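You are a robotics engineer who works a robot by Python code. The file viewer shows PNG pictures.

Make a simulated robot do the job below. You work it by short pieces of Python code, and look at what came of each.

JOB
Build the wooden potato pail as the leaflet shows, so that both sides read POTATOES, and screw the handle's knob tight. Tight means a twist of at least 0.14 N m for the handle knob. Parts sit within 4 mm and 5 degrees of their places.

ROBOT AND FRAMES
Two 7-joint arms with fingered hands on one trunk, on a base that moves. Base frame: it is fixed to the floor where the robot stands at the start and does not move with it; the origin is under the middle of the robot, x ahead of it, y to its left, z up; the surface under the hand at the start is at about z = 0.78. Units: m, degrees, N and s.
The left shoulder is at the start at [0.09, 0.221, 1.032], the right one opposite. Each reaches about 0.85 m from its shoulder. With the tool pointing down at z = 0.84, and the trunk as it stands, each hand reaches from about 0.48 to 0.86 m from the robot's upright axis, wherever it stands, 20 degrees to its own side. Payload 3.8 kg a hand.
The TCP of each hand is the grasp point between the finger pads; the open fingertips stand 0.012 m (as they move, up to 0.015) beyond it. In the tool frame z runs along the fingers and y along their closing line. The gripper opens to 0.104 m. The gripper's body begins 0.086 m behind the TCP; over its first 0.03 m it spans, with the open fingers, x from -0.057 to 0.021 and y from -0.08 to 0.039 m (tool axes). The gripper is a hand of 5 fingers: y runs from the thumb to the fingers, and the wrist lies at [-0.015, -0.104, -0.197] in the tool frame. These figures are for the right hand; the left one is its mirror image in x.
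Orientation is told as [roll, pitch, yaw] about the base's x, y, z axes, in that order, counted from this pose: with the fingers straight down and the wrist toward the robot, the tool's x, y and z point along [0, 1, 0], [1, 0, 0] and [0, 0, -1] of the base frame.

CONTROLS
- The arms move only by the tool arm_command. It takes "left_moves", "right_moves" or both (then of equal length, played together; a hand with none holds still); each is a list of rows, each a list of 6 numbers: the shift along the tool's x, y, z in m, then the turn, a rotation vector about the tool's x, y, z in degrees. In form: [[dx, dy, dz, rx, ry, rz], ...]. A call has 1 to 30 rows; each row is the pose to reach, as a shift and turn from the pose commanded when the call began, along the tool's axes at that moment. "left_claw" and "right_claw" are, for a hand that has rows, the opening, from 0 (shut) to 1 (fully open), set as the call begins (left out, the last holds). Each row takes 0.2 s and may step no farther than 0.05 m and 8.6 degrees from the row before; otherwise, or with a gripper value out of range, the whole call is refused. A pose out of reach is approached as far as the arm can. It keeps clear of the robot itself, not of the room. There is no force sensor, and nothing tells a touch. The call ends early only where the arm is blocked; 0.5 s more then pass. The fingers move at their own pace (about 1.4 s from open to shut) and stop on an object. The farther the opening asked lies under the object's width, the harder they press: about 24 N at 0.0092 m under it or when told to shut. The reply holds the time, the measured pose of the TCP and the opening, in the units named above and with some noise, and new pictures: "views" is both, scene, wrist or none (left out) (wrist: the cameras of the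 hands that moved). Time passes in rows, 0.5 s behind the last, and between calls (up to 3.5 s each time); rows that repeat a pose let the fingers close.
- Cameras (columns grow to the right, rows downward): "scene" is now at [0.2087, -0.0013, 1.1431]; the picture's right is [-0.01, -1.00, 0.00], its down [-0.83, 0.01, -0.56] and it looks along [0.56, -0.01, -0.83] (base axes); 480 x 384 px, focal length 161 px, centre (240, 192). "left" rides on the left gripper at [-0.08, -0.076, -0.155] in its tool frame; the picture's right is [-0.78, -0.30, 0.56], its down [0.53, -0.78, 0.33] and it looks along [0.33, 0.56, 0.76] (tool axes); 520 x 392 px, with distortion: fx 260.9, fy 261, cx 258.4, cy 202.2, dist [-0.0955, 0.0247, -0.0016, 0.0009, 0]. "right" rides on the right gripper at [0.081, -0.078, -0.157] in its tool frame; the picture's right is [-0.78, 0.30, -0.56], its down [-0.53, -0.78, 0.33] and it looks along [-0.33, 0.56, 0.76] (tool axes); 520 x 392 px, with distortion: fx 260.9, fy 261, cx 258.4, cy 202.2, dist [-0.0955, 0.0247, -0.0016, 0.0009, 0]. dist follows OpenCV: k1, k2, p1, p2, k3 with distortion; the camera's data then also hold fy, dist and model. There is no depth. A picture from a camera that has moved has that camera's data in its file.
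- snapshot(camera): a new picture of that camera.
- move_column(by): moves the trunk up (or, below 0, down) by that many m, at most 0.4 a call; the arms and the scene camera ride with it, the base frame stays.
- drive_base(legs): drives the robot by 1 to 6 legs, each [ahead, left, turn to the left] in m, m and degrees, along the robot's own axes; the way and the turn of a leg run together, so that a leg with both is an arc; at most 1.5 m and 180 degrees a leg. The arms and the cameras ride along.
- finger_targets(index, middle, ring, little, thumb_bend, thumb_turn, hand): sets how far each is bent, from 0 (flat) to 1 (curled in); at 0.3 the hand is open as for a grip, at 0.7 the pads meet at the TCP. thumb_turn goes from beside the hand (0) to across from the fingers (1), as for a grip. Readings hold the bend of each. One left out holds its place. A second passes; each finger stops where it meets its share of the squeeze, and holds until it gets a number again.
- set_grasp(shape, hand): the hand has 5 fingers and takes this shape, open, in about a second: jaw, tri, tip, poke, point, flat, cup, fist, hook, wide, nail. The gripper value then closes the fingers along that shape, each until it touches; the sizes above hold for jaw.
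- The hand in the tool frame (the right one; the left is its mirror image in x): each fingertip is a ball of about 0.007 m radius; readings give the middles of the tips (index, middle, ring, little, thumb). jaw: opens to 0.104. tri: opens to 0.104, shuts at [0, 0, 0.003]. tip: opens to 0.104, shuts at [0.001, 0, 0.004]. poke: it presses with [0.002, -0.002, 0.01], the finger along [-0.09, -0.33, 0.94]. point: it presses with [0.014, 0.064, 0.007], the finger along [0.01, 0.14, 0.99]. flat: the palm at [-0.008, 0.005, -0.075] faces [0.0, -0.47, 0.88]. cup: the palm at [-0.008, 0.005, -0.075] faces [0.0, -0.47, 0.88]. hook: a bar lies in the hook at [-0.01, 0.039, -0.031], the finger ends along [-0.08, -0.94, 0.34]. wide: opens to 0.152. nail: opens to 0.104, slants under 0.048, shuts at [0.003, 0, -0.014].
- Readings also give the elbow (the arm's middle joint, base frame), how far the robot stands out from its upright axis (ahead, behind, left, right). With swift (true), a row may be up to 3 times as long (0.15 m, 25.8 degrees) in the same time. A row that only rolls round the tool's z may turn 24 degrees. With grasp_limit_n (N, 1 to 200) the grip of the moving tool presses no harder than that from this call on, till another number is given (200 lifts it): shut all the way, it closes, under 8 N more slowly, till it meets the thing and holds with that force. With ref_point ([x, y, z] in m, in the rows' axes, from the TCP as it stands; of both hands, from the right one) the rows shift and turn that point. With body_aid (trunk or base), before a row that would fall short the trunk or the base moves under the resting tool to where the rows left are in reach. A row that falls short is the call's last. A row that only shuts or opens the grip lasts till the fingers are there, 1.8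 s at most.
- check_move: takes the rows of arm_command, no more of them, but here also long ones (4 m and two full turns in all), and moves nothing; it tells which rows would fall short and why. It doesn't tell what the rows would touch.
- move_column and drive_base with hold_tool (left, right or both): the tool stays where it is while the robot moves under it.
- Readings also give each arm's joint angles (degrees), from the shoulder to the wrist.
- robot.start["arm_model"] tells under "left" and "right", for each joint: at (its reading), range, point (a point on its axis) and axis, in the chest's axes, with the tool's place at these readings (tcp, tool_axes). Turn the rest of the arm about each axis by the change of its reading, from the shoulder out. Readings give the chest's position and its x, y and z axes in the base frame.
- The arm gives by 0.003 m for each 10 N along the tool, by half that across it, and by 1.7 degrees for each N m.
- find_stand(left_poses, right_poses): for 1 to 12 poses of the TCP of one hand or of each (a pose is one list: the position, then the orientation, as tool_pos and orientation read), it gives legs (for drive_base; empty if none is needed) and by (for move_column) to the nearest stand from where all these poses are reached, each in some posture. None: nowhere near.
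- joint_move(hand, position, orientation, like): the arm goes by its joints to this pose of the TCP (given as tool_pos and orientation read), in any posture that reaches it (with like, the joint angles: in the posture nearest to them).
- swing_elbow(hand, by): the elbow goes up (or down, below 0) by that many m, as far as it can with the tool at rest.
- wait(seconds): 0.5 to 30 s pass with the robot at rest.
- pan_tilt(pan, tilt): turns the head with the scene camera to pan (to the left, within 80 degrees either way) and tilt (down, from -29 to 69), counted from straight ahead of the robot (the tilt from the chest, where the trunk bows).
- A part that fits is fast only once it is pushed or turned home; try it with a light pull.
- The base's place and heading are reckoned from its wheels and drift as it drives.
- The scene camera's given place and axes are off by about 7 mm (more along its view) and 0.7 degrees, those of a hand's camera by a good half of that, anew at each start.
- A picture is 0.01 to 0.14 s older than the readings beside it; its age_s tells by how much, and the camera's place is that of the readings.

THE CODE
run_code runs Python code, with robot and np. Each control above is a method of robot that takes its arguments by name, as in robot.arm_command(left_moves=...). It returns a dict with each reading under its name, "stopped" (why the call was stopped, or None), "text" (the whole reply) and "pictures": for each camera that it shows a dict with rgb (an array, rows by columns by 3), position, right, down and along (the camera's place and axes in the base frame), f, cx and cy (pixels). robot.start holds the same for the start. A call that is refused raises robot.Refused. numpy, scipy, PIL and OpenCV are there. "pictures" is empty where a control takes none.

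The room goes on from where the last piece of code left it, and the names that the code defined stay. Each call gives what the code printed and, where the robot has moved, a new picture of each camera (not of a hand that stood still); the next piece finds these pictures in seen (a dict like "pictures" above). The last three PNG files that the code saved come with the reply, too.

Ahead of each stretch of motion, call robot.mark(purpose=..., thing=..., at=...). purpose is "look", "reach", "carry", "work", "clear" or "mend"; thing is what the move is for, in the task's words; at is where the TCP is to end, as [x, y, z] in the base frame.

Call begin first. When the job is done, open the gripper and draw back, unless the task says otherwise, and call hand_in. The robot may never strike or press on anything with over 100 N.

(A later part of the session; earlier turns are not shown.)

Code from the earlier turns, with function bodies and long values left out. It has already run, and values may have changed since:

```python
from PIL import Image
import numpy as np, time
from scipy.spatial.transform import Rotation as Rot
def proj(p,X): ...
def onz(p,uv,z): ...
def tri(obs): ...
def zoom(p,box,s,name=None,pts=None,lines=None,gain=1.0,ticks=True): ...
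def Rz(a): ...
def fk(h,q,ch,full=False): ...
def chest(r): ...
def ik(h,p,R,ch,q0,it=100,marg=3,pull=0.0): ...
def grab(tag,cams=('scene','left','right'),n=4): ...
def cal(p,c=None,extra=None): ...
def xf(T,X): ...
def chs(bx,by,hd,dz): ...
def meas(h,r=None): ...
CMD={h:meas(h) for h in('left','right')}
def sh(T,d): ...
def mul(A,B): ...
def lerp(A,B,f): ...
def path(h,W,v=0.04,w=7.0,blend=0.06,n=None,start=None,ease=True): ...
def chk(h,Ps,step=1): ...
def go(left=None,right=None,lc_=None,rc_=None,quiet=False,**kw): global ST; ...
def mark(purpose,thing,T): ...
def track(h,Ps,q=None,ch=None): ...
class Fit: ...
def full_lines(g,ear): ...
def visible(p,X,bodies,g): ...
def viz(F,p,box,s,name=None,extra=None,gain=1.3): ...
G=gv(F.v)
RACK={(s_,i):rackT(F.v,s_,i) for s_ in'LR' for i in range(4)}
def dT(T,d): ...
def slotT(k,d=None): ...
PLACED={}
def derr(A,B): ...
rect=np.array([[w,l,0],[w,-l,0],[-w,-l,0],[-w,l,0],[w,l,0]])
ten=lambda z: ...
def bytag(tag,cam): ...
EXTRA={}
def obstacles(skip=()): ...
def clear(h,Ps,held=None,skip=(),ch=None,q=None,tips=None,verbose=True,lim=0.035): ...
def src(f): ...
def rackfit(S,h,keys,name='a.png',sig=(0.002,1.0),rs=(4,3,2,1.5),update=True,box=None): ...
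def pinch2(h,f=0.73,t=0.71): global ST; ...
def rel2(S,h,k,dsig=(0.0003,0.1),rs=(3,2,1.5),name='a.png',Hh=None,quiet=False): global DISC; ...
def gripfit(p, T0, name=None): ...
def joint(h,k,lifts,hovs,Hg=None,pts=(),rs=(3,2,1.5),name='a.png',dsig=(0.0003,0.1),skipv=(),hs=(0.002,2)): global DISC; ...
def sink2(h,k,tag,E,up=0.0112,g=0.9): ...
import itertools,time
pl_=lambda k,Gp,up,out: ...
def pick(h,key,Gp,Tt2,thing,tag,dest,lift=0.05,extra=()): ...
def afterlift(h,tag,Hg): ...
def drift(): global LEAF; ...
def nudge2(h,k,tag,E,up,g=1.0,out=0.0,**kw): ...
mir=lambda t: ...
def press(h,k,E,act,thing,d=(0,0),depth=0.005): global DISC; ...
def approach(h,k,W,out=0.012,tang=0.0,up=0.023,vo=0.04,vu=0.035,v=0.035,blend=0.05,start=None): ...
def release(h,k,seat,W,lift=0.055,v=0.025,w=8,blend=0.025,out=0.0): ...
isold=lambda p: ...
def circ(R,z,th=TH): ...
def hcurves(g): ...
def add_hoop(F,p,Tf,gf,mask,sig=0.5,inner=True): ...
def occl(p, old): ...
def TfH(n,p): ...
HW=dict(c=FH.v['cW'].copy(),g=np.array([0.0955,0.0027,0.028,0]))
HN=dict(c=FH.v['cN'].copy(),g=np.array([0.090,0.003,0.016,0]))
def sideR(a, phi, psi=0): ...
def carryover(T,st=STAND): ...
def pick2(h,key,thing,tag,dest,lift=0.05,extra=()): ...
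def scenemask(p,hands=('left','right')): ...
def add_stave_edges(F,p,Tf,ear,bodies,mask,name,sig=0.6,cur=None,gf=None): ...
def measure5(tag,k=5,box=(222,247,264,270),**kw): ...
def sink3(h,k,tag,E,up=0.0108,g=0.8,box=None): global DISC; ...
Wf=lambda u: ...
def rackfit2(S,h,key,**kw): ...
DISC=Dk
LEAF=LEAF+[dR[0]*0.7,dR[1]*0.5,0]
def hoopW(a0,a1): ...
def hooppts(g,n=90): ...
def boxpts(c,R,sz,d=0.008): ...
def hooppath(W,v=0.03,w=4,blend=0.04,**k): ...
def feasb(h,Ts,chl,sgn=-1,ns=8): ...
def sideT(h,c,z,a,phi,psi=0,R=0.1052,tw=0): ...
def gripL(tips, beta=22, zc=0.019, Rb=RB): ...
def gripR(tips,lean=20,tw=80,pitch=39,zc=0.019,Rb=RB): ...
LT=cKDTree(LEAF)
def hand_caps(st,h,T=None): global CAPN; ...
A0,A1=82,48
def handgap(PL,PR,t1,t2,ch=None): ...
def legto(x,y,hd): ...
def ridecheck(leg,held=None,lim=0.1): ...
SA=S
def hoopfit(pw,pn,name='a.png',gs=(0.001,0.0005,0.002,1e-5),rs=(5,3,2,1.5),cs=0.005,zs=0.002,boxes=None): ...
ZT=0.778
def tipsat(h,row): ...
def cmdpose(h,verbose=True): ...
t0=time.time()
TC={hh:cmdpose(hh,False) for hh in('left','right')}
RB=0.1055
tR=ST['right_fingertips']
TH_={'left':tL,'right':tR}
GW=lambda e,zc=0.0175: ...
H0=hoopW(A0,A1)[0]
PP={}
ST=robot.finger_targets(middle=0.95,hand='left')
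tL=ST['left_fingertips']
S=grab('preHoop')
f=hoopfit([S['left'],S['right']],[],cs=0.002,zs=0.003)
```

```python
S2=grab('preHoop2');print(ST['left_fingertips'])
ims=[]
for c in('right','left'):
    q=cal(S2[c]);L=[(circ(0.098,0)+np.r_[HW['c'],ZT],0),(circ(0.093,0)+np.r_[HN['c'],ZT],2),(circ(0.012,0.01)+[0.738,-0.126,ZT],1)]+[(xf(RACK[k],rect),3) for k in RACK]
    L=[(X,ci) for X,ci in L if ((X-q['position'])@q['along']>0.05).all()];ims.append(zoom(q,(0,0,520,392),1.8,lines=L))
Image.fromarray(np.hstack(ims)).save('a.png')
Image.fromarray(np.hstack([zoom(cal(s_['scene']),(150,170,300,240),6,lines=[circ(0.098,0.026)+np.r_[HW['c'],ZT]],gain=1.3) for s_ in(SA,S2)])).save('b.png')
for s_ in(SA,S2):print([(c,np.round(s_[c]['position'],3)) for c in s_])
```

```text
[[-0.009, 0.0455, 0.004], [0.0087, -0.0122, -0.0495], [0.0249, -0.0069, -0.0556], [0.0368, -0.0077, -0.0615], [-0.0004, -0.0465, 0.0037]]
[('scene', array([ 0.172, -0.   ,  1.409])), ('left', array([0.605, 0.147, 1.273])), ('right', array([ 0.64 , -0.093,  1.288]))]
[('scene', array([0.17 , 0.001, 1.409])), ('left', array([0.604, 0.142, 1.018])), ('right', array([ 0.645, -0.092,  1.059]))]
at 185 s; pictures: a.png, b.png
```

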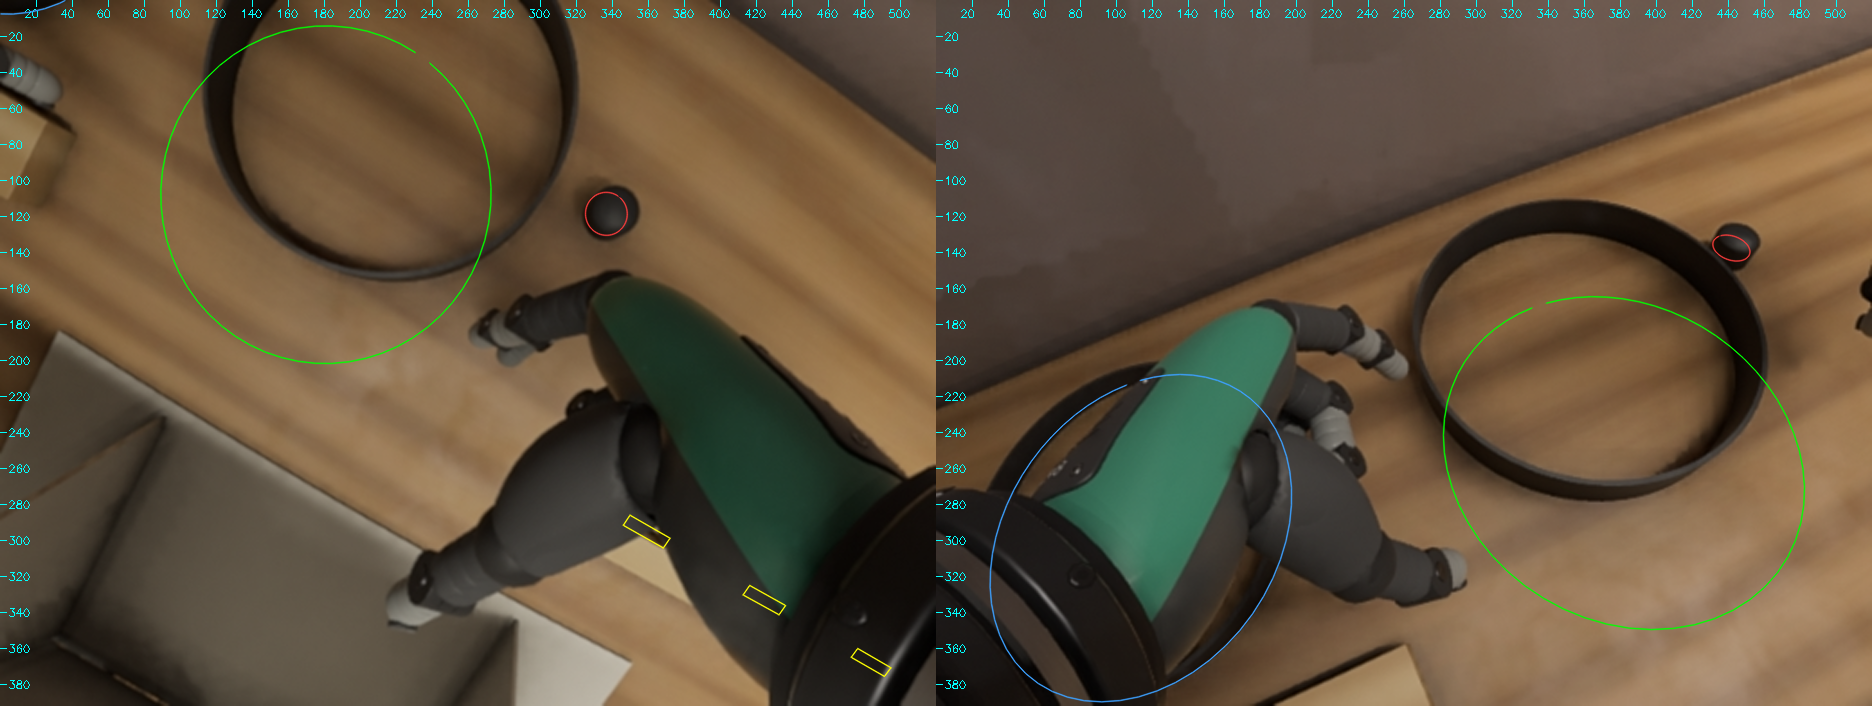

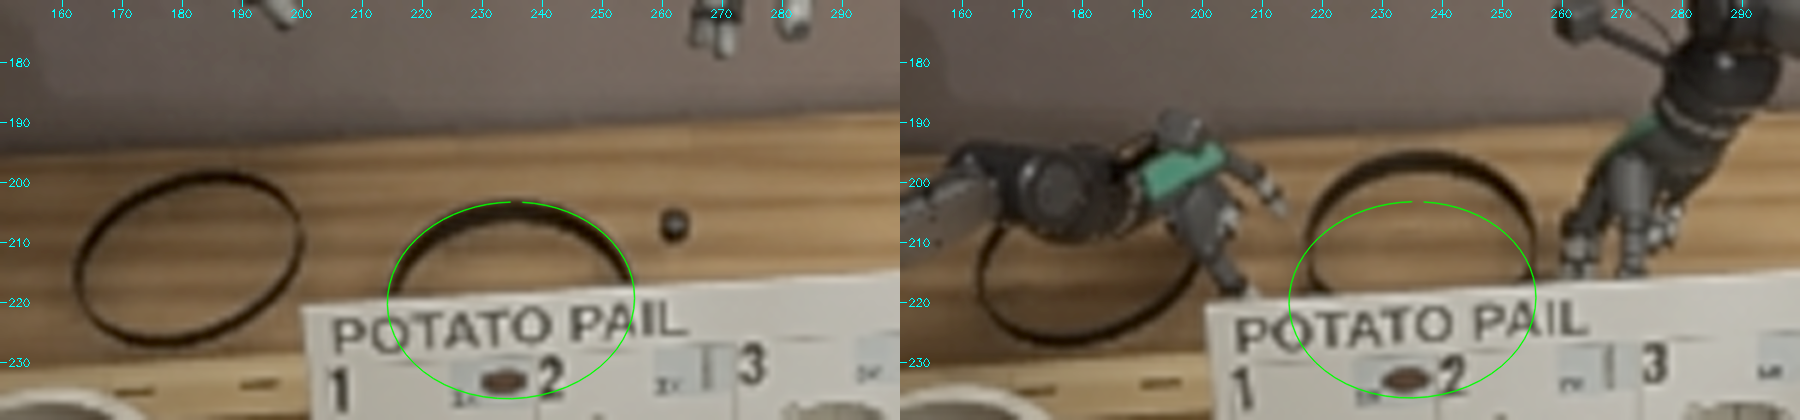

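```python
q=cal(S2['left']);X=np.array([onz(q,u,0.804)[:2] for u in[(265,180),(350,111),(461,200),(370,267)]]);A=np.c_[2*X,np.ones(4)];s_=np.linalg.lstsq(A,(X**2).sum(1),rcond=None)[0];print(s_[:2],np.sqrt(s_[2]+s_[:2]@s_[:2]));HW['c']=s_[:2].copy()
f=hoopfit([S2['left'],S2['right'],S['left'],S['right']],[],cs=0.005,zs=0.003,rs=(7,5,3,2,1.5))
Image.fromarray(np.hstack([viz(f,S2['right'],(80,0,380,280),3),viz(f,S2['left'],(220,50,520,330),3)])).save('a.png');print([np.round(f.v[f.pic(S2[c])][:3]*1e3,1) for c in('left','right')])
HW['c']=f.v['cW'].copy();EXTRA['hoopW']=hooppts(HW['g'])+np.r_[HW['c'],ZT];tL=ST['left_fingertips'];TH_['left']=tL
kn,_=tri([(cal(S2['left']),(445,133)),(cal(S2['right']),(341,116))]);print('knob top',kn,_)
```

```text
[0.7232 0.0046] 0.09895304983488912
rms 0.4 med 0.19
zt [0.778] sd [0.0011]
cW [0.722  0.0071] sd [0.0006 0.0005]
cN [0.7224 0.2878] sd [0.005 0.005]
gW [0.0959 0.0028 0.0289 0.    ] sd [0.0004 0.0001 0.0002 0.    ]
gN [0.09  0.003 0.016 0.   ] sd [0.001  0.0005 0.002  0.    ]
[array([-0.1, -0.2,  0.5]), array([-0.3,  0.4, -0.3])]
knob top [ 0.7391 -0.1278  0.7945] [array([-0.6, -0.7]), array([-0.5,  1. ])]
at 185 s; pictures: a.png
```

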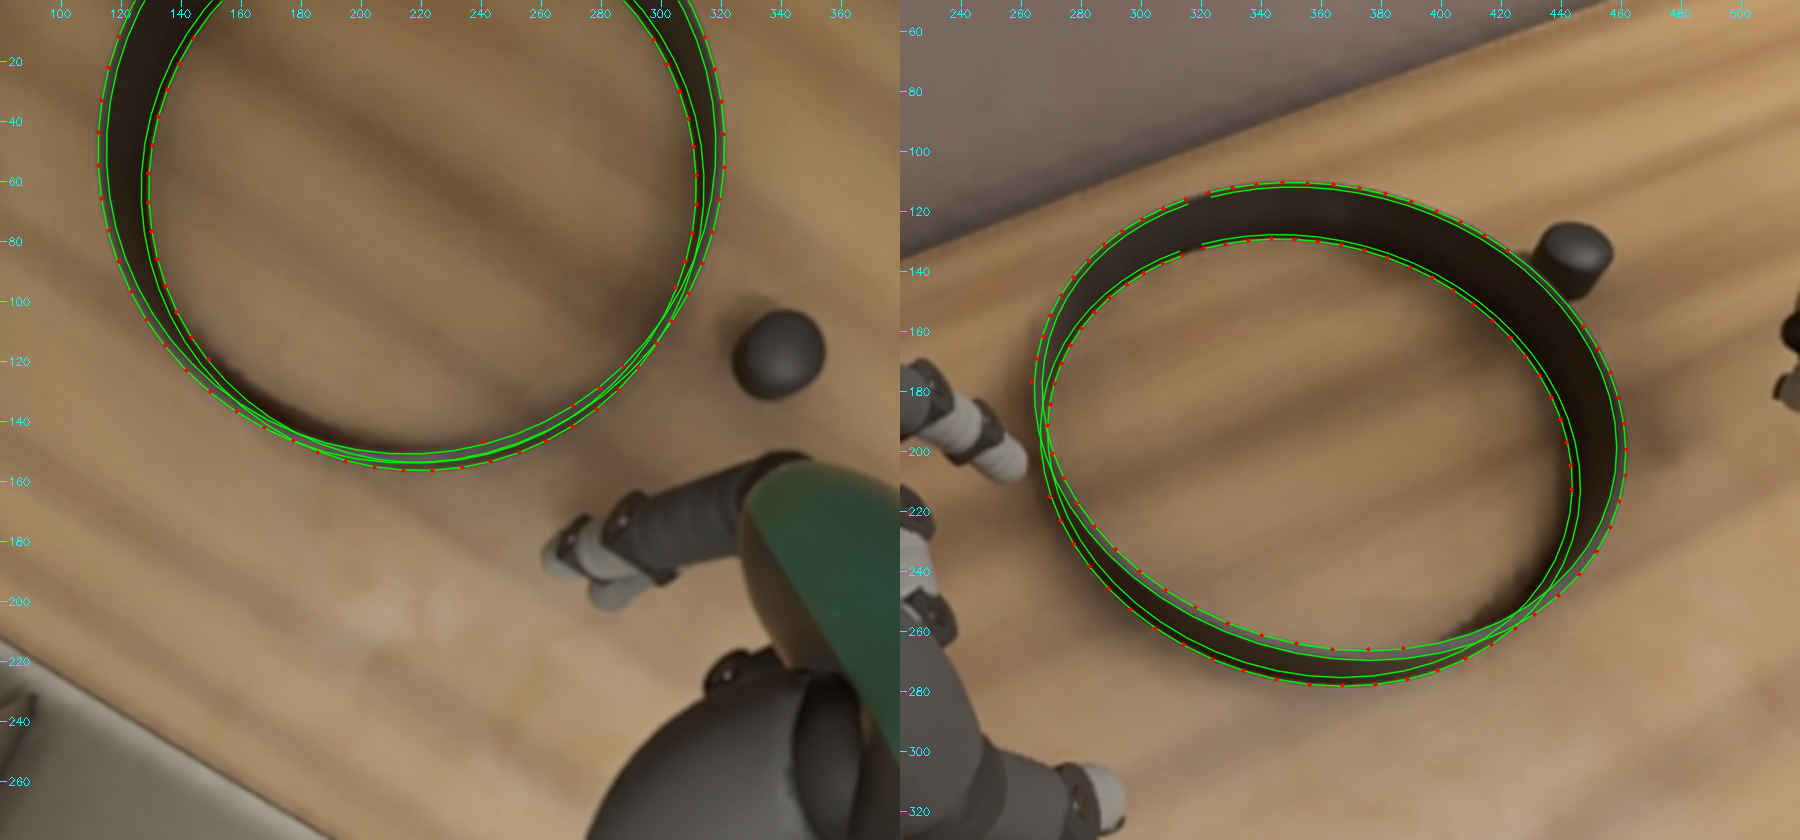

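```python
HW['g']=np.array([0.0958,0.0028,0.029,0]);RB=0.1058
EXTRA['knob']=boxpts(np.array([0.739,-0.128,0.79]),np.eye(3),(0.026,0.026,0.022),0.005)
def hoopW(a0,a1):
    c0=np.r_[HW['c'],ZT];c1=np.r_[DISC[:2],DISC[2]]
    return [(c0,Rz(a0-90)),(c0+[-0.005,0,0.07],Rz(a0-90)),(np.array([0.65,0.16,0.98]),Rz(a0*.6+a1*.4-90)),(np.array([0.54,0.25,1.05]),Rz(a0*.25+a1*.75-90)),(c1+[0,0,0.24],Rz(a1-90)),(c1,Rz(a1-90))]
b=ST['robot x, y, heading'];L=[(b[0],b[1],b[2],0.22),(b[0],b[1],b[2],0.17),(b[0]+0.02,b[1],b[2],0.22),(b[0],b[1],b[2],0.12)];C=[chest(ST)]+[chs(*l) for l in L[1:]]
for a0 in(76,82):
    for beta in(29,):
        g_=gripL(tL,beta=beta,Rb=RB,zc=0.02);Wp=hoopW(a0,48);m,q=feasb('left',[mul(w,g_) for w in Wp[:1]+Wp[3:]],C);print('left',a0,beta,np.round(m).tolist())
    for pit in(25,32,42):
        g_=gripR(tR,tw=95,lean=16,pitch=pit,Rb=RB,zc=0.02);m,q=feasb('right',[mul(w,g_) for w in Wp[:1]+Wp[3:]],C)
        print('  right',a0,pit,np.round(m).tolist(),[round(LT.query(np.linspace(*fk('right',q[i,0],C[i],True)[2][4:6],30))[0].min(),3) for i in range(4)])
```

```text
left 76 29 [[-1.0, 42.0, 35.0, 50.0], [24.0, 39.0, 34.0, 49.0], [-1.0, 43.0, 33.0, 52.0], [50.0, 35.0, 34.0, 32.0]]
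  right 76 25 [[45.0, 27.0, 11.0, -1.0], [53.0, 26.0, -1.0, -1.0], [50.0, 26.0, -1.0, -1.0], [53.0, 26.0, -1.0, -1.0]] [np.float64(0.036), np.float64(0.025), np.float64(0.039), np.float64(0.013)]
  right 76 32 [[32.0, 30.0, 15.0, -1.0], [48.0, 30.0, 14.0, -1.0], [44.0, 30.0, 11.0, -1.0], [45.0, 29.0, -1.0, 13.0]] [np.float64(0.051), np.float64(0.029), np.float64(0.053), np.float64(0.012)]
  right 76 42 [[-1.0, 33.0, 22.0, 28.0], [26.0, 33.0, 21.0, 24.0], [-1.0, 34.0, 18.0, 28.0], [37.0, 33.0, -1.0, 22.0]] [np.float64(0.05), np.float64(0.047), np.float64(0.07), np.float64(0.023)]
left 82 29 [[-1.0, 44.0, 36.0, 51.0], [42.0, 41.0, 34.0, 51.0], [23.0, 45.0, 33.0, 50.0], [55.0, 37.0, 34.0, 33.0]]
  right 82 25 [[38.0, 28.0, 10.0, -1.0], [50.0, 27.0, -1.0, -1.0], [46.0, 27.0, -1.0, -1.0], [55.0, 27.0, -1.0, -1.0]] [np.float64(0.041), np.float64(0.022), np.float64(0.04), np.float64(0.02)]
  right 82 32 [[-1.0, 31.0, 15.0, -1.0], [43.0, 30.0, 14.0, 17.0], [33.0, 30.0, 11.0, -1.0], [48.0, 30.0, -1.0, 11.0]] [np.float64(0.061), np.float64(0.031), np.float64(0.057), np.float64(0.029)]
  right 82 42 [[-1.0, 34.0, 23.0, 29.0], [-1.0, 33.0, 21.0, 24.0], [-1.0, 34.0, 18.0, 28.0], [35.0, 32.0, -1.0, 22.0]] [np.float64(0.051), np.float64(0.048), np.float64(0.075), np.float64(0.035)]
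at 185 s; pictures: none, as the robot has not moved
```

```python
from scipy.optimize import least_squares
p1=SA['right'];p2=bytag('hovEarL','left')
Image.fromarray(np.hstack([zoom(p1,(0,250,200,392),4.5,gain=2.2),zoom(p2,(320,0,520,142),4.5,gain=2.0)])).save('a.png')
for p,uvs_ in((p1,[(36,322),(133,380)]),(p2,[(430,55),(357,15)])):
    q=cal(p);b=p['st']['robot x, y, heading'];Bn=(np.array([b[0],b[1],0]),Rz(b[2]))
    for sg in(1,):
        r=least_squares(lambda v:(proj(q,xf(Bn,np.array([[v[0],v[1],v[2]],[v[0],-v[1],v[2]]])))-np.array(uvs_)).ravel(),[0.08,0.1,0.8]);print(np.round(r.x,3),np.round(r.fun,1))
q=cal(SA['scene']);print([np.round(onz(q,u,ZT),3) for u in[(100,341.3),(200,336.5),(300,331.8)]]);zoom(q,(60,310,340,384),6,'b.png',gain=1.5);
```

```text
[0.124 0.106 0.847] [ 0.8 -1.2 -0.8  1.3]
[0.098 0.106 0.798] [-2.   2.8  2.4 -3.7]
[array([0.238, 0.411, 0.778]), array([0.241, 0.122, 0.778]), array([ 0.243, -0.176,  0.778])]
at 185 s; pictures: a.png, b.png
```

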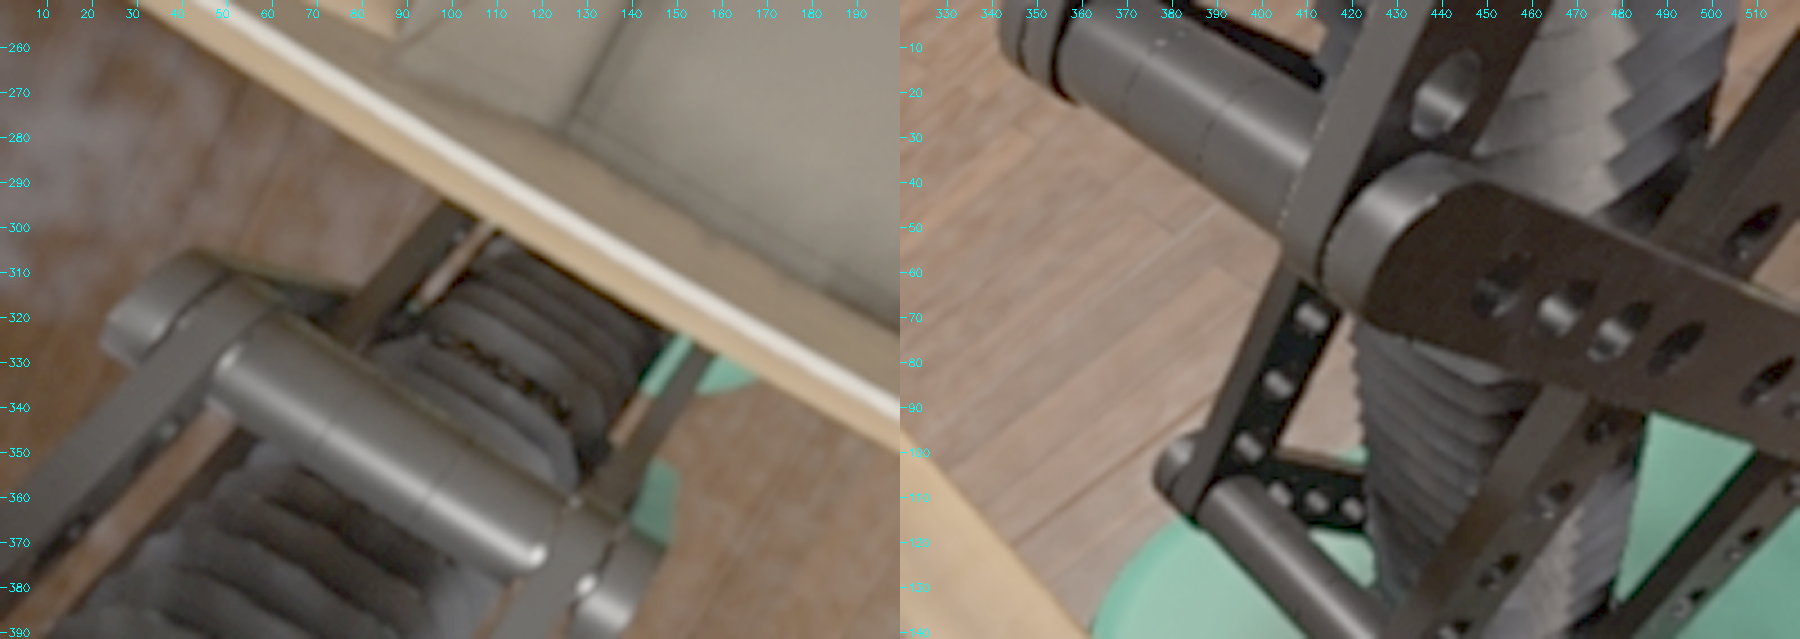

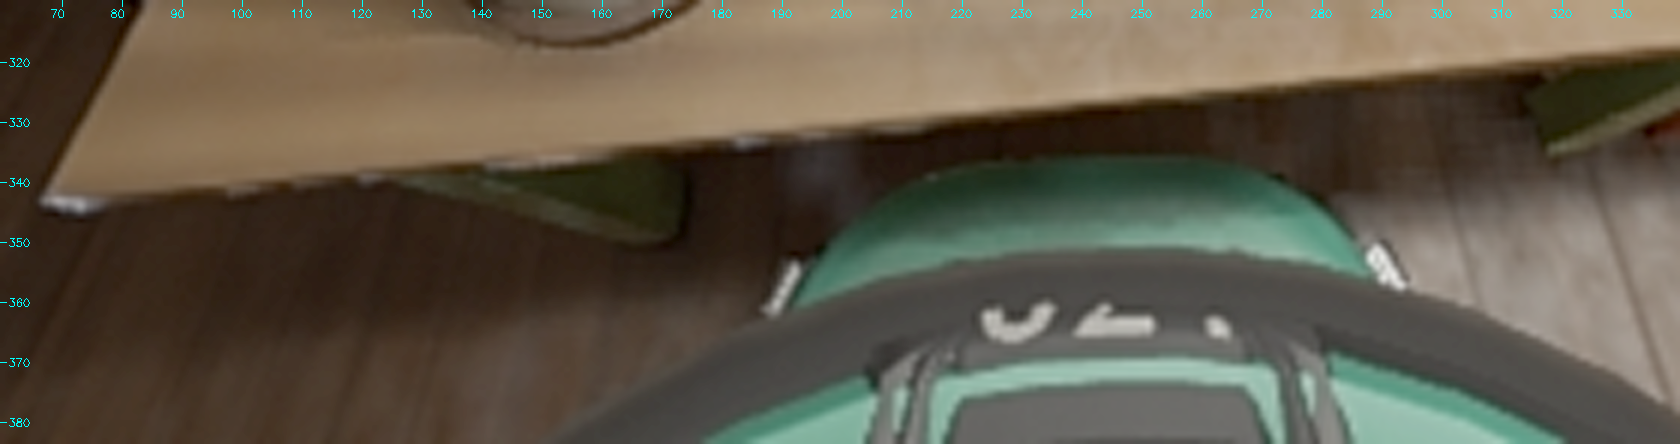

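```python
ch=chs(b[0],b[1],b[2],0.17) if False else None
b=ST['robot x, y, heading'];ch=chs(b[0],b[1],b[2],0.175)
for a0,pit,lean in((78,39,15),(76,42,15),(74,42,14)):
    GHt={'left':gripL(tL,beta=29,Rb=RB,zc=0.02),'right':gripR(tR,tw=95,lean=lean,pitch=pit,Rb=RB,zc=0.02)};Wp=hoopW(a0,48);P=[Wp[0]]+hooppath(Wp);print(a0,pit,lean)
    for hh in GHt:
        Ps=[mul(p,GHt[hh]) for p in P];q0=track(hh,path(hh,[Ps[0]],n=8),ch=ch)[-1][0]
        b_,tr=clear(hh,Ps,ch=ch,q=q0,tips=TH_[hh],lim=0.04,skip=('hoopW',));Q=np.array([t[0] for t in tr]);print('     ',np.round(q0),np.round(Q.min(0)),np.round(Q.max(0)))
clear('right',[CMD['right']]*3,ch=ch,lim=0.06);clear('left',[CMD['left']]*3,ch=ch,lim=0.06);
```

```text
78 39 15
left 30 rows; ik err 0.0 q end [ 34.  77. -57.  86. 130. -52. -48.] | slot2-thb 1@29, slot0-f0 3@29, slot1-thb 3@29, table-thb 9@0, slot6-elbow 27@0
      [ 64.  15. -65.  30.  95. -36.  -5.] [ 34.  15. -68.  30.  87. -79. -48.] [ 70.  93. -45. 101. 132. -37.  13.]
right 30 rows; ik err 0.0 q end [  77.   -2. -106.  109.   54.  -74.  154.] | slot5-f0 3@29, table-f1 5@0, knob-f1 9@0, slot6-f0 18@29, leaf-fore1 21@0, slot4-f0 33@26
      [ 75.  13. -81.  31.  90. -71.  21.] [  75.   -3. -107.   31.   54.  -87.   21.] [105.  24. -79. 116.  90. -71. 158.]
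76 42 15
left 30 rows; ik err 0.0001 q end [ 33.  77. -56.  86. 130. -52. -48.] | slot2-thb 1@29, slot0-f0 3@29, slot1-thb 3@29, table-thb 9@0, slot6-elbow 15@0
      [ 66.  10. -62.  19.  99. -39. -15.] [ 33.  10. -66.  19.  89. -80. -48.] [ 70.  93. -44. 101. 132. -39.   8.]
right 30 rows; ik err 0.0 q end [  76.    0. -105.  109.   55.  -72.  151.] | slot5-f0 3@29, table-f1 5@0, knob-f1 11@0, slot6-f0 16@29, leaf-fore1 23@0, slot4-f0 33@26
      [ 76.   8. -80.  23.  92. -73.  19.] [  76.   -0. -106.   23.   55.  -86.   19.] [104.  23. -78. 117.  91. -71. 155.]
74 42 14
left 30 rows; ik err 0.0066 q end [ 31.  76. -54.  86. 129. -53. -47.] | slot2-thb 1@29, slot0-f0 3@29, slot1-thb 3@29, table-thb 9@0, slot6-elbow 13@0
      [ 67.   8. -60.  16. 100. -41. -20.] [ 31.   6. -63.  11.  90. -80. -47.] [ 70.  93. -42. 101. 132. -41.   3.]
right 30 rows; ik err 0.0 q end [  77.   -0. -106.  108.   58.  -71.  151.] | slot5-f0 3@29, table-f1 5@0, knob-f1 14@0, slot6-f0 16@29, leaf-fore1 23@0, slot4-f0 33@26
      [ 75.  12. -81.  30.  91. -73.  25.] [  75.   -1. -106.   30.   58.  -87.   25.] [105.  23. -79. 116.  93. -70. 154.]
right 3 rows; ik err 0.0 q end [ 77.  29. -84.  61.  93. -74.  30.] | hoopW-f0 41@0, table-f1 44@0, leaf-fore 45@2
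left 3 rows; ik err 0.0 q end [ 63.  42. -78.  75.  75. -31.  37.] | slot2-fore1 15@2, hoopW-f0 27@0, rackL-thb 38@0, table-thb 48@0, hoopN-f3 52@0
at 185 s; pictures: none, as the robot has not moved
```

```python
A0,A1=78,48
GW=lambda e,zc=0.02:{'left':gripL(tL,beta=29,Rb=RB+e,zc=zc),'right':gripR(tR,tw=95,lean=15,pitch=39,Rb=RB+e,zc=zc)}
H0=hoopW(A0,A1)[0]
for dz in(0.052,0.07):
  for hh in TC:
    PP[hh]=path(hh,[mul(sh(H0,[0,0,dz]),GW(0.008)[hh])],n=5);clear(hh,PP[hh],tips=TH_[hh],lim=0.04);r=chk(hh,PP[hh]);print(dz,r[:r.index('\n')])
```

```text
left 5 rows; ik err 0.0105 q end [ 64.   9. -62.  18.  99. -38. -14.] | hoopW-f0 28@0, slot2-fore1 33@0
0.052 left hand would fall short: row 5 (row 5: the arm is stretched; short by 0.007 m and 0.0 degrees; the last pose is in reach with the trunk moved by -0.1 m; with body_aid the robot looks for a place from which the rows are in reach)
right 5 rows; ik err 0.0021 q end [ 74.   3. -80.  11.  93. -72.  10.] | hoopW-f0 38@2
0.052 every row is in reach
left 5 rows; ik err 0.0002 q end [ 66.   8. -62.  14. 100. -40. -15.] | hoopW-f0 29@0, slot2-fore1 34@0
0.07 every row is in reach
right 5 rows; ik err 0.0 q end [ 75.   8. -81.  21.  93. -73.  15.] | 
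0.07 every row is in reach
at 185 s; pictures: scene
```

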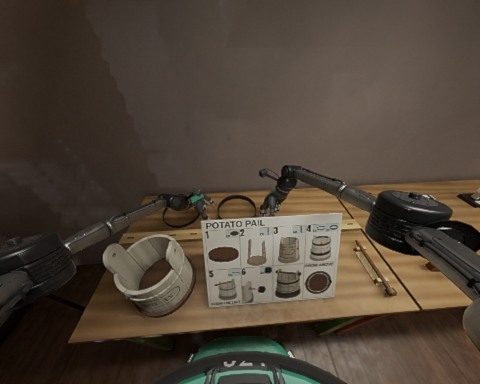

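```python
mark('reach','wide hoop',mul(H0,GW(0)['left']))
for hh in TC:PP[hh]=path(hh,[mul(sh(H0,[-0.004,0,0.076]),GW(0.009)[hh])],n=5)
go(**PP)
ST=robot.move_column(by=-0.05);print(ST['stopped'],ST['chest position'],ST['chest axes'],ST['trunk travel left (down, up)'])
for hh in TC:
    CMD[hh]=sh(CMD[hh],[0,0,-0.05]);CMD[hh]=cmdpose(hh);print(ST[hh+'_elbow'],ST[hh+'_joint angles']);clear(hh,path(hh,[mul(H0,GW(0.0)[hh])],n=4),tips=TH_[hh],lim=0.05)
S=grab('preHoop3')
f=hoopfit([S['left'],S['right']],[],cs=0.002,zs=0.001,gs=(0.0003,0.0002,0.0005,1e-5))
Image.fromarray(np.hstack([viz(f,S['right'],(20,0,320,280),3),viz(f,S['left'],(220,112,520,392),3)])).save('a.png');print([np.round(f.v[f.pic(S[c])][:3]*1e3,1) for c in('left','right')])
```

```text
t 186.7 stopped None base [0.0645, -0.0013, -0.3] chest [0.0441, 0.0024, 1.2734]
  left [0.7417, 0.1151, 0.8757] [-29.2, 2.6, -7.2] open 0.079 err mm [ 0.5 -0.7  0.6] deg [-0.3  0.2  0. ] q [65.0, 13.9, -66.3, 25.9, 97.7, -39.3, -6.1]
  right [0.6484, -0.1177, 0.9076] [18.7, 36.0, 4.5] open 0.103 err mm [ 0.3  1.2 -0.7] deg [ 0.1 -0.2  0. ] q [75.6, 12.7, -83.8, 29.1, 94.7, -72.4, 19.3]
None [0.0545, 0.0037, 1.223] [[0.9975, -0.0049, -0.0705], [0.0049, 1.0, 0.0], [0.0705, -0.0004, 0.9975]] [-0.294, 0.162]
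left commanded - believed (array([ 0.1, -0.1, -0.2]), array([-0., -0.,  0.])) measured - commanded (array([ 0.3, -2.3,  1.8]), array([-0.27,  0.22,  0.14]))
[0.3388, 0.2677, 1.0604] [55.7, 11.8, -31.0, 36.9, 61.1, -48.6, -1.3]
left 4 rows; ik err 0.0 q end [ 59.   7. -30.  24.  64. -44. -10.] | hoopW-thb -2@3, slot6-elbow 5@3, table-thb 9@3, slot2-elbow 17@0, slot4-elbow 36@0, slot0-fore 38@2, slot5-elbow 38@0, slot3-elbow 39@0, slot7-fore 40@3, hoopN-f3 42@3
right commanded - believed (array([-0.2, -0.1,  0.1]), array([ 0.  , -0.  , -0.01])) measured - commanded (array([1.3, 0.4, 0.7]), array([ 0.22, -0.06, -0.08]))
[0.3555, -0.2626, 1.0945] [64.7, 12.1, -43.8, 39.2, 57.0, -83.7, 21.0]
right 4 rows; ik err 0.0 q end [ 68.   7. -46.  26.  58. -78.  16.] | leaf-fore1 -1@2, hoopW-f0 1@3, table-f1 5@3, knob-f1 9@3
rms 0.36 med 0.21
zt [0.778] sd [0.0007]
cW [0.7211 0.0075] sd [0.0007 0.0007]
cN [0.7224 0.2878] sd [0.002 0.002]
gW [0.0957 0.0027 0.0292 0.    ] sd [0.0002 0.0001 0.0002 0.    ]
gN [0.09  0.003 0.016 0.   ] sd [0.0003 0.0002 0.0005 0.    ]
[array([-0.3, -0.2, -0.1]), array([0.3, 0.2, 0.3])]
at 188 s; pictures: scene, right, left, a.png
```

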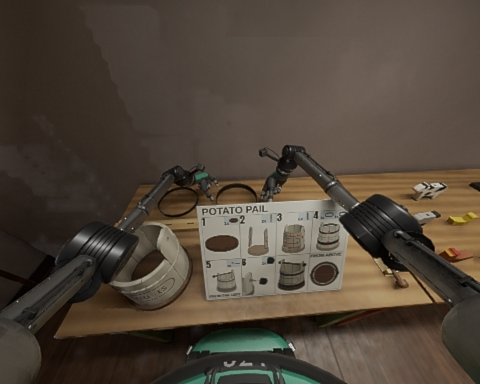

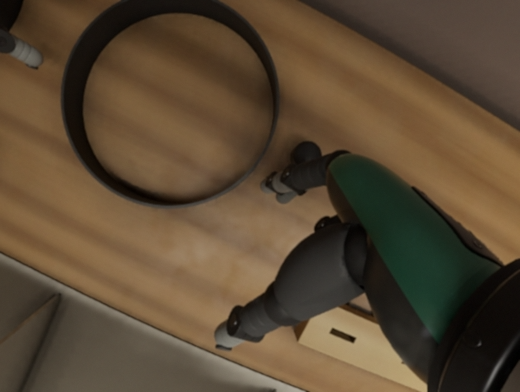

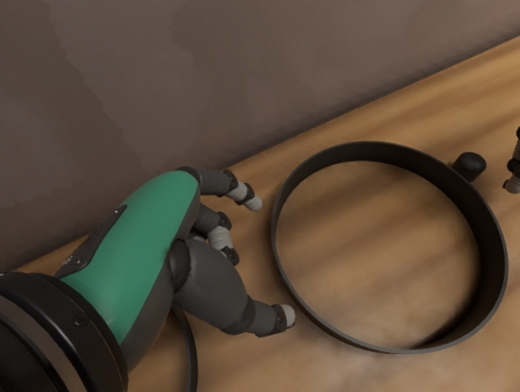

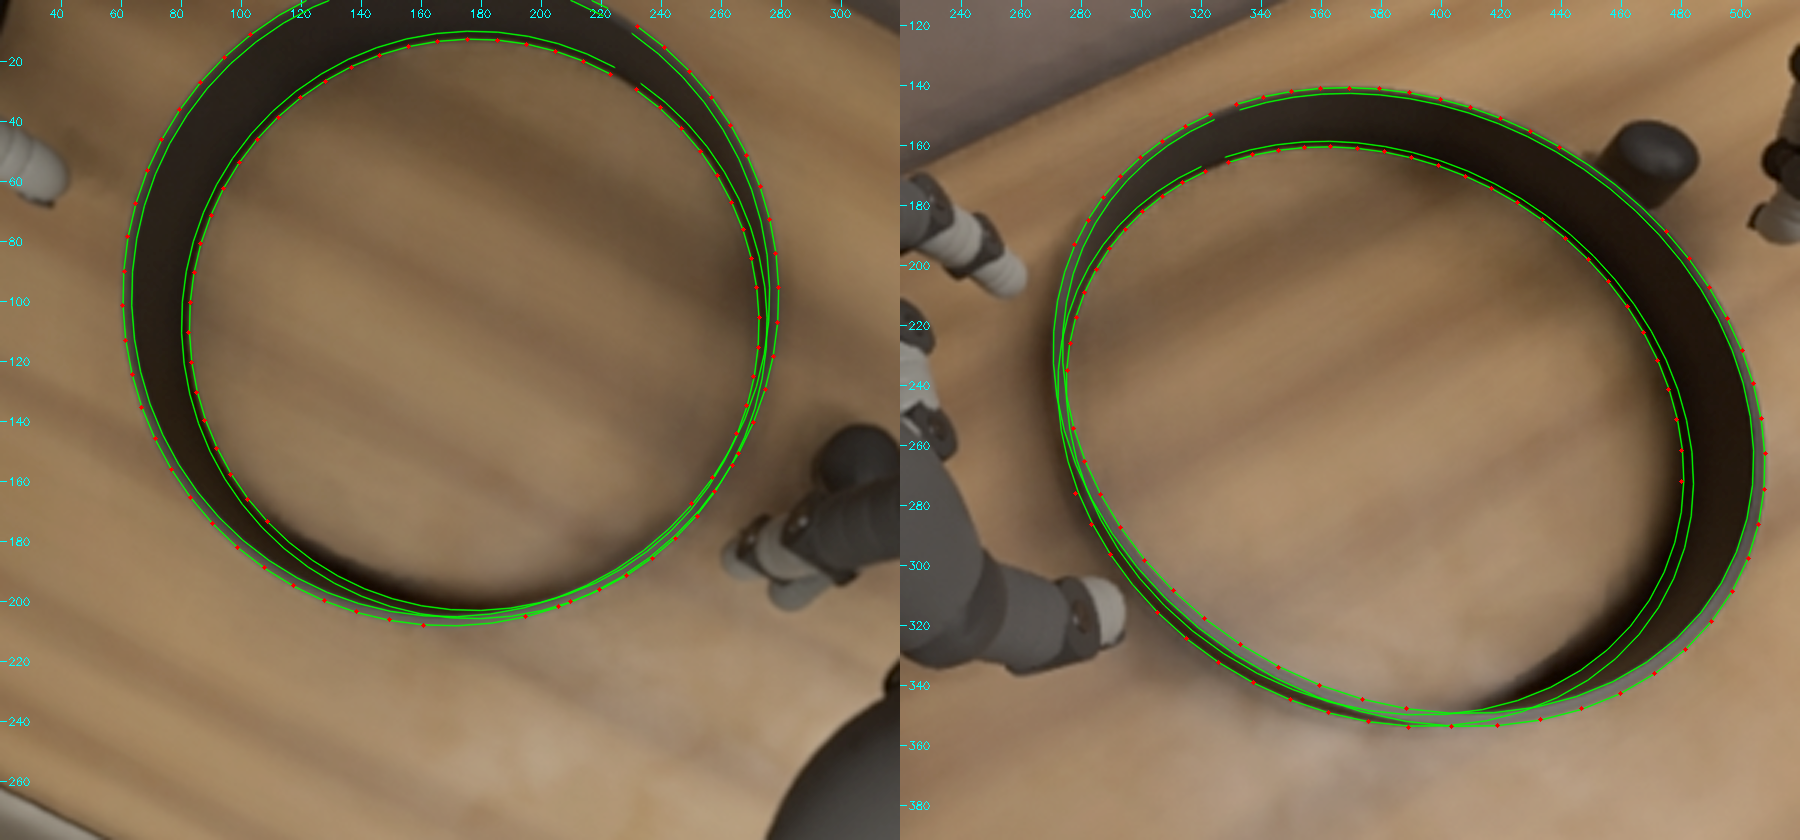

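```python
for hh in TC:clear(hh,[CMD[hh]],tips=TH_[hh],lim=0.05)
def leafcorners():
    return LEAF
ims=[zoom(cal(s_['scene']),(60,170,380,330),3,pts=LEAF[::9],lines=[xf(slotT(j),l) for j in PLACED for l in full_lines(G,PLACED[j]['ear'])],gain=1.3) for s_ in(S2,S)]
Image.fromarray(np.vstack(ims)).save('a.png')
```

```text
left 1 rows; ik err 0.0 q end [ 56.  12. -31.  37.  61. -48.  -2.] | slot2-elbow 13@0, hoopW-f0 16@0, slot6-elbow 18@0, slot4-elbow 34@0, table-thb 35@0, slot3-elbow 36@0, slot5-elbow 37@0, slot0-fore 42@0, slot7-fore 46@0, slot1-fore1 50@0
right 1 rows; ik err 0.0 q end [ 65.  12. -44.  39.  57. -84.  21.] | leaf-fore1 2@0, hoopW-f0 19@0, knob-f1 29@0, table-f1 31@0
at 188 s; pictures: a.png
```

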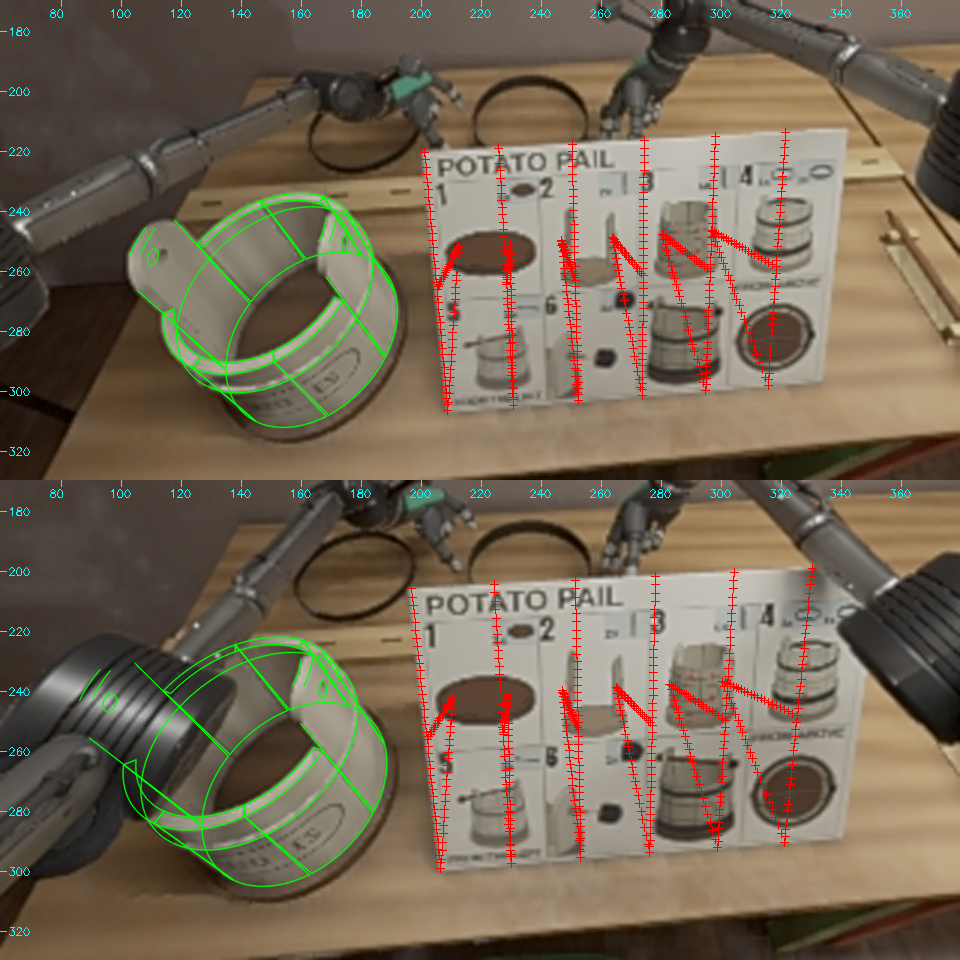

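```python
def swivel(h,q,ch,up=True,n=25,step=3.0):
    q=np.array(q,float);p0,R0,pts=fk(h,q,ch,True)[:3];out=[q.copy()];d0=None
    for i in range(n):
        J=[]
        for j in range(7):
            dq=np.zeros(7);dq[j]=1e-3;p,R,pp=fk(h,q+dq,ch,True)[:3];pa,Ra,pb=fk(h,q,ch,True)[:3];J.append(np.r_[p-pa,Rot.from_matrix(R@Ra.T).as_rotvec(),pp[3][2]-pb[3][2]]/1e-3)
        J=np.array(J).T;nv=np.linalg.svd(J[:6])[2][-1]
        nv=nv*np.sign(J[6]@nv)*(1 if up else -1) if d0 is None else nv*np.sign(nv@d0);d0=nv
        q,e=ik(h,p0,R0,ch,q+nv/np.abs(nv).max()*step,it=10,marg=1,pull=0);out.append(q.copy())
    return out
O=obstacles(skip=('table','hoopW','knob'));ch=chest(ST)
for hh in TC:
    for q in swivel(hh,ST[hh+'_joint angles'],ch,n=32,step=3.5)[::4]:
        caps=hand_caps({hh+'_fingertips':TH_[hh],hh+'_joint angles':q,'chest position':ch[0],'chest axes':ch[1].T},hh,CMD[hh])
        d=min((t.query(np.linspace(a,b_,8))[0].min()-r,k_,n_) for (a,b_,r),n_ in zip(caps,CAPN) if n_ in('fore','fore1','elbow','upper') for k_,t in O.items())
        print(hh,np.round(q),np.round(fk(hh,q,ch,True)[2][3],3),round(d[0]*1e3),d[1:])
```

```text
left [ 56.  12. -31.  37.  61. -49.  -1.] [0.338 0.268 1.061] 13 ('slot2', 'elbow')
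left [ 59.  16. -45.  37.  73. -45.   1.] [0.341 0.281 1.071] 8 ('slot2', 'elbow')
left [ 62.  18. -59.  37.  85. -41.   2.] [0.346 0.291 1.084] 9 ('slot2', 'elbow')
left [ 67.  20. -73.  37.  98. -37.   2.] [0.352 0.297 1.098] 16 ('slot2', 'elbow')
left [ 71.  21. -87.  37. 112. -33.   0.] [0.357 0.3   1.112] 26 ('slot2', 'elbow')
left [ 75.  21. -99.  37. 126. -30.  -3.] [0.363 0.299 1.126] 37 ('slot2', 'elbow')
left [  79.   20. -111.   37.  140.  -28.   -8.] [0.367 0.296 1.137] 49 ('slot2', 'elbow')
left [  82.   18. -121.   37.  154.  -26.  -13.] [0.371 0.291 1.147] 59 ('slot2', 'elbow')
left [  84.   17. -127.   37.  163.  -25.  -17.] [0.374 0.287 1.153] 65 ('slot2', 'elbow')
right [ 65.  12. -44.  39.  57. -84.  21.] [ 0.356 -0.26   1.097] 2 ('leaf', 'fore1')
right [ 69.  15. -58.  39.  70. -80.  23.] [ 0.36  -0.271  1.111] 14 ('leaf', 'fore1')
right [ 73.  17. -72.  39.  83. -76.  24.] [ 0.364 -0.279  1.127] 28 ('leaf', 'fore1')
right [ 78.  18. -86.  39.  95. -71.  24.] [ 0.369 -0.282  1.144] 43 ('leaf', 'fore1')
right [  83.   18. -100.   39.  108.  -67.   23.] [ 0.373 -0.281  1.161] 59 ('leaf', 'fore1')
right [  88.   17. -114.   39.  122.  -63.   21.] [ 0.377 -0.276  1.177] 74 ('leaf', 'fore1')
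right [  92.   14. -127.   39.  136.  -60.   18.] [ 0.381 -0.268  1.192] 88 ('leaf', 'fore')
right [  95.   11. -140.   39.  150.  -58.   14.] [ 0.383 -0.257  1.204] 96 ('leaf', 'fore')
right [  97.    9. -146.   39.  157.  -57.   12.] [ 0.384 -0.25   1.209] 100 ('leaf', 'fore')
at 188 s; pictures: none, as the robot has not moved
```

```python
mark('reach','wide hoop',mul(H0,GW(0)['left']))
ST=robot.swing_elbow(hand='right',by=0.065);print(ST['stopped'],ST['right_elbow'],ST['right_joint angles'])
ST=robot.swing_elbow(hand='left',by=0.06);print(ST['stopped'],ST['left_elbow'],ST['left_joint angles'],ST['right_elbow'],ST['right_joint angles'])
HW['c']=f.v['cW'].copy();H0=hoopW(A0,A1)[0];EXTRA['hoopW']=hooppts(HW['g'])+np.r_[HW['c'],ZT]
for hh in TC:CMD[hh]=cmdpose(hh);clear(hh,path(hh,[mul(H0,GW(0.0)[hh])],n=4),tips=TH_[hh],lim=0.05)
```

```text
None [0.3713, -0.2834, 1.1581] [83.0, 17.8, -100.1, 39.0, 108.5, -67.4, 23.0]
None [0.3601, 0.2973, 1.113] [72.6, 20.7, -90.8, 36.4, 116.7, -32.0, -1.2] [0.3713, -0.2834, 1.1581] [82.8, 17.7, -100.0, 38.8, 108.4, -67.3, 22.9]
left commanded - believed (array([0., 0., 0.]), array([0., 0., 0.])) measured - commanded (array([0.2, 0. , 0.7]), array([-0.27,  0.22,  0.14]))
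left 4 rows; ik err 0.0 q end [ 68.  14. -80.  25. 112. -34.  -9.] | hoopW-thb -2@3, table-thb 9@3, slot2-elbow 27@1, slot6-elbow 30@3, hoopN-f3 41@3
right commanded - believed (array([0., 0., 0.]), array([0., 0., 0.])) measured - commanded (array([0.2, 0.2, 0.4]), array([ 0.14, -0.07, -0.02]))
right 4 rows; ik err 0.0 q end [ 78.  11. -93.  27. 103. -68.  18.] | hoopW-f0 0@3, table-f1 5@3, knob-f1 10@3, leaf-fore1 32@3
at 192 s; pictures: scene
```

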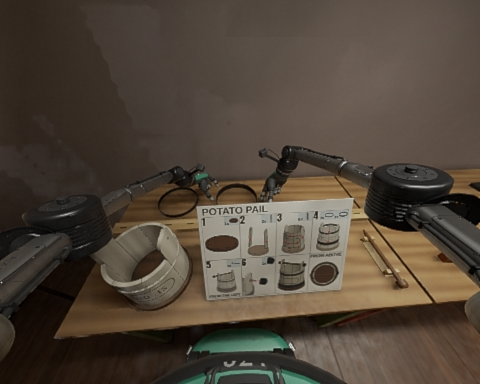

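```python
SQ=-0.0043
for hh in TC:
    a=mul(H0,GW(0.006)[hh]);s_=mul(H0,GW(SQ)[hh]);PP[hh]=path(hh,[a],n=3)+[lerp(a,s_,x) for x in(0.4,0.7,0.9,1.0)]
go(**PP);print([ST[hh+'_elbow'] for hh in TC],[ST[hh+'_fingertips'] for hh in TC]);Sq=grab('sqHoop',n=2)
mark('carry','wide hoop',mul(hoopW(A0,A1)[-1],GW(0)['left']))
HC=sh(H0,[0,0,0.015])
go(**{hh:[mul(sh(H0,[0,0,z]),GW(SQ)[hh]) for z in(0.003,0.009,0.015)] for hh in TC});print([ST[hh+'_elbow'] for hh in TC],[ST[hh+'_fingertips'] for hh in TC])
def heldhoop(S,T0,g,cams=('left','right'),sig=(0.004,3),rs=(6,4,3,2,1.5),name='a.png',bodies=False):
    f=Fit();f.add('d',np.zeros(6),np.r_[[sig[0]]*3,np.radians([sig[1],sig[1],1e-4])]);Tf=lambda v:dT(T0,v['d'])
    bod=[(slotT(j),PLACED[j]['ear']) for j in PLACED]
    for r_ in rs:
        f.terms=[]
        for c in cams:
            p=S[c];m=occl(p,0);f.pic(p);q=f.cam(p)
            add_hoop(f,p,Tf,lambda v:g,(lambda m,q:lambda uv,X:m(uv)&(visible(q,X,bod,G) if bodies else True))(m,q),sig=0.5 if c!='scene' else 0.8)
        f.search(r_);f.solve(2)
    T=Tf(f.v);print('hoop off (own axes) mm',np.round(f.v['d'][:3]*1e3,1),'deg',np.round(np.degrees(f.v['d'][3:5]),1),'world',np.round(T[0],4),'rms',round(f.rms,2),'sd',np.round(f.sd['d'][:3]*1e3,1))
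    if name:Image.fromarray(np.hstack([viz(f,S['right'],(10,0,320,300),3),viz(f,S['left'],(210,92,520,392),3)])).save(name)
    return T,f
S=grab('liftHoop');T,f=heldhoop(S,HC,HW['g'])
```

```text
t 193.5 stopped None base [0.0645, -0.0013, -0.3] chest [0.0542, 0.0035, 1.2232]
  left [0.7427, 0.1034, 0.7992] [-28.9, 2.7, -7.0] open 0.0795 err mm [1.6 1.6 0.1] deg [0.  0.3 0.2] q [69.2, 13.5, -86.1, 25.3, 118.1, -32.9, -8.8]
  right [0.6548, -0.1056, 0.8329] [18.5, 36.2, 4.1] open 0.103 err mm [ 0.9 -0.1  0.6] deg [-0.1  0.  -0.3] q [78.9, 8.8, -98.1, 24.0, 108.5, -67.6, 17.2]
[[0.358, 0.2608, 1.1013], [0.3719, -0.2329, 1.1397]] [[[-0.0075, 0.0457, 0.0043], [0.0087, -0.0122, -0.0495], [0.0249, -0.0069, -0.0556], [0.0368, -0.0077, -0.0615], [0.0011, -0.0476, 0.0029]], [[0.0072, 0.0571, 0.0029], [-0.0085, 0.0591, 0.0043], [-0.025, -0.0069, -0.0546], [-0.0362, -0.0075, -0.062], [-0.0001, -0.0593, 0.002]]]
t 194.6 stopped None base [0.0645, -0.0013, -0.3] chest [0.0547, 0.0036, 1.2232]
  left [0.7414, 0.1039, 0.8137] [-28.9, 2.6, -6.9] open 0.0803 err mm [ 0.3  2.1 -0.4] deg [0.  0.2 0.3] q [71.0, 18.1, -89.3, 33.9, 114.9, -31.3, -1.3]
  right [0.6561, -0.106, 0.8463] [18.2, 36.3, 3.9] open 0.1039 err mm [ 2.2 -0.5 -1. ] deg [-0.4  0.1 -0.3] q [80.6, 11.4, -98.1, 29.0, 107.6, -68.3, 20.1]
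[[0.359, 0.2837, 1.1093], [0.376, -0.2525, 1.1493]] [[[-0.0084, 0.0472, 0.0039], [0.0087, -0.0122, -0.0495], [0.0249, -0.0069, -0.0556], [0.0368, -0.0077, -0.0615], [0.0005, -0.046, 0.003]], [[0.0088, 0.0589, 0.0034], [-0.0085, 0.0591, 0.0043], [-0.025, -0.0069, -0.0546], [-0.0362, -0.0075, -0.062], [-0.0001, -0.0593, 0.002]]]
hoop off (own axes) mm [ 1.   1.5 -1.7] deg [-0.4 -0.5] world [0.7224 0.0088 0.7913] rms 0.43 sd [0.7 0.7 0.6]
at 195 s; pictures: scene, right, left, a.png
```

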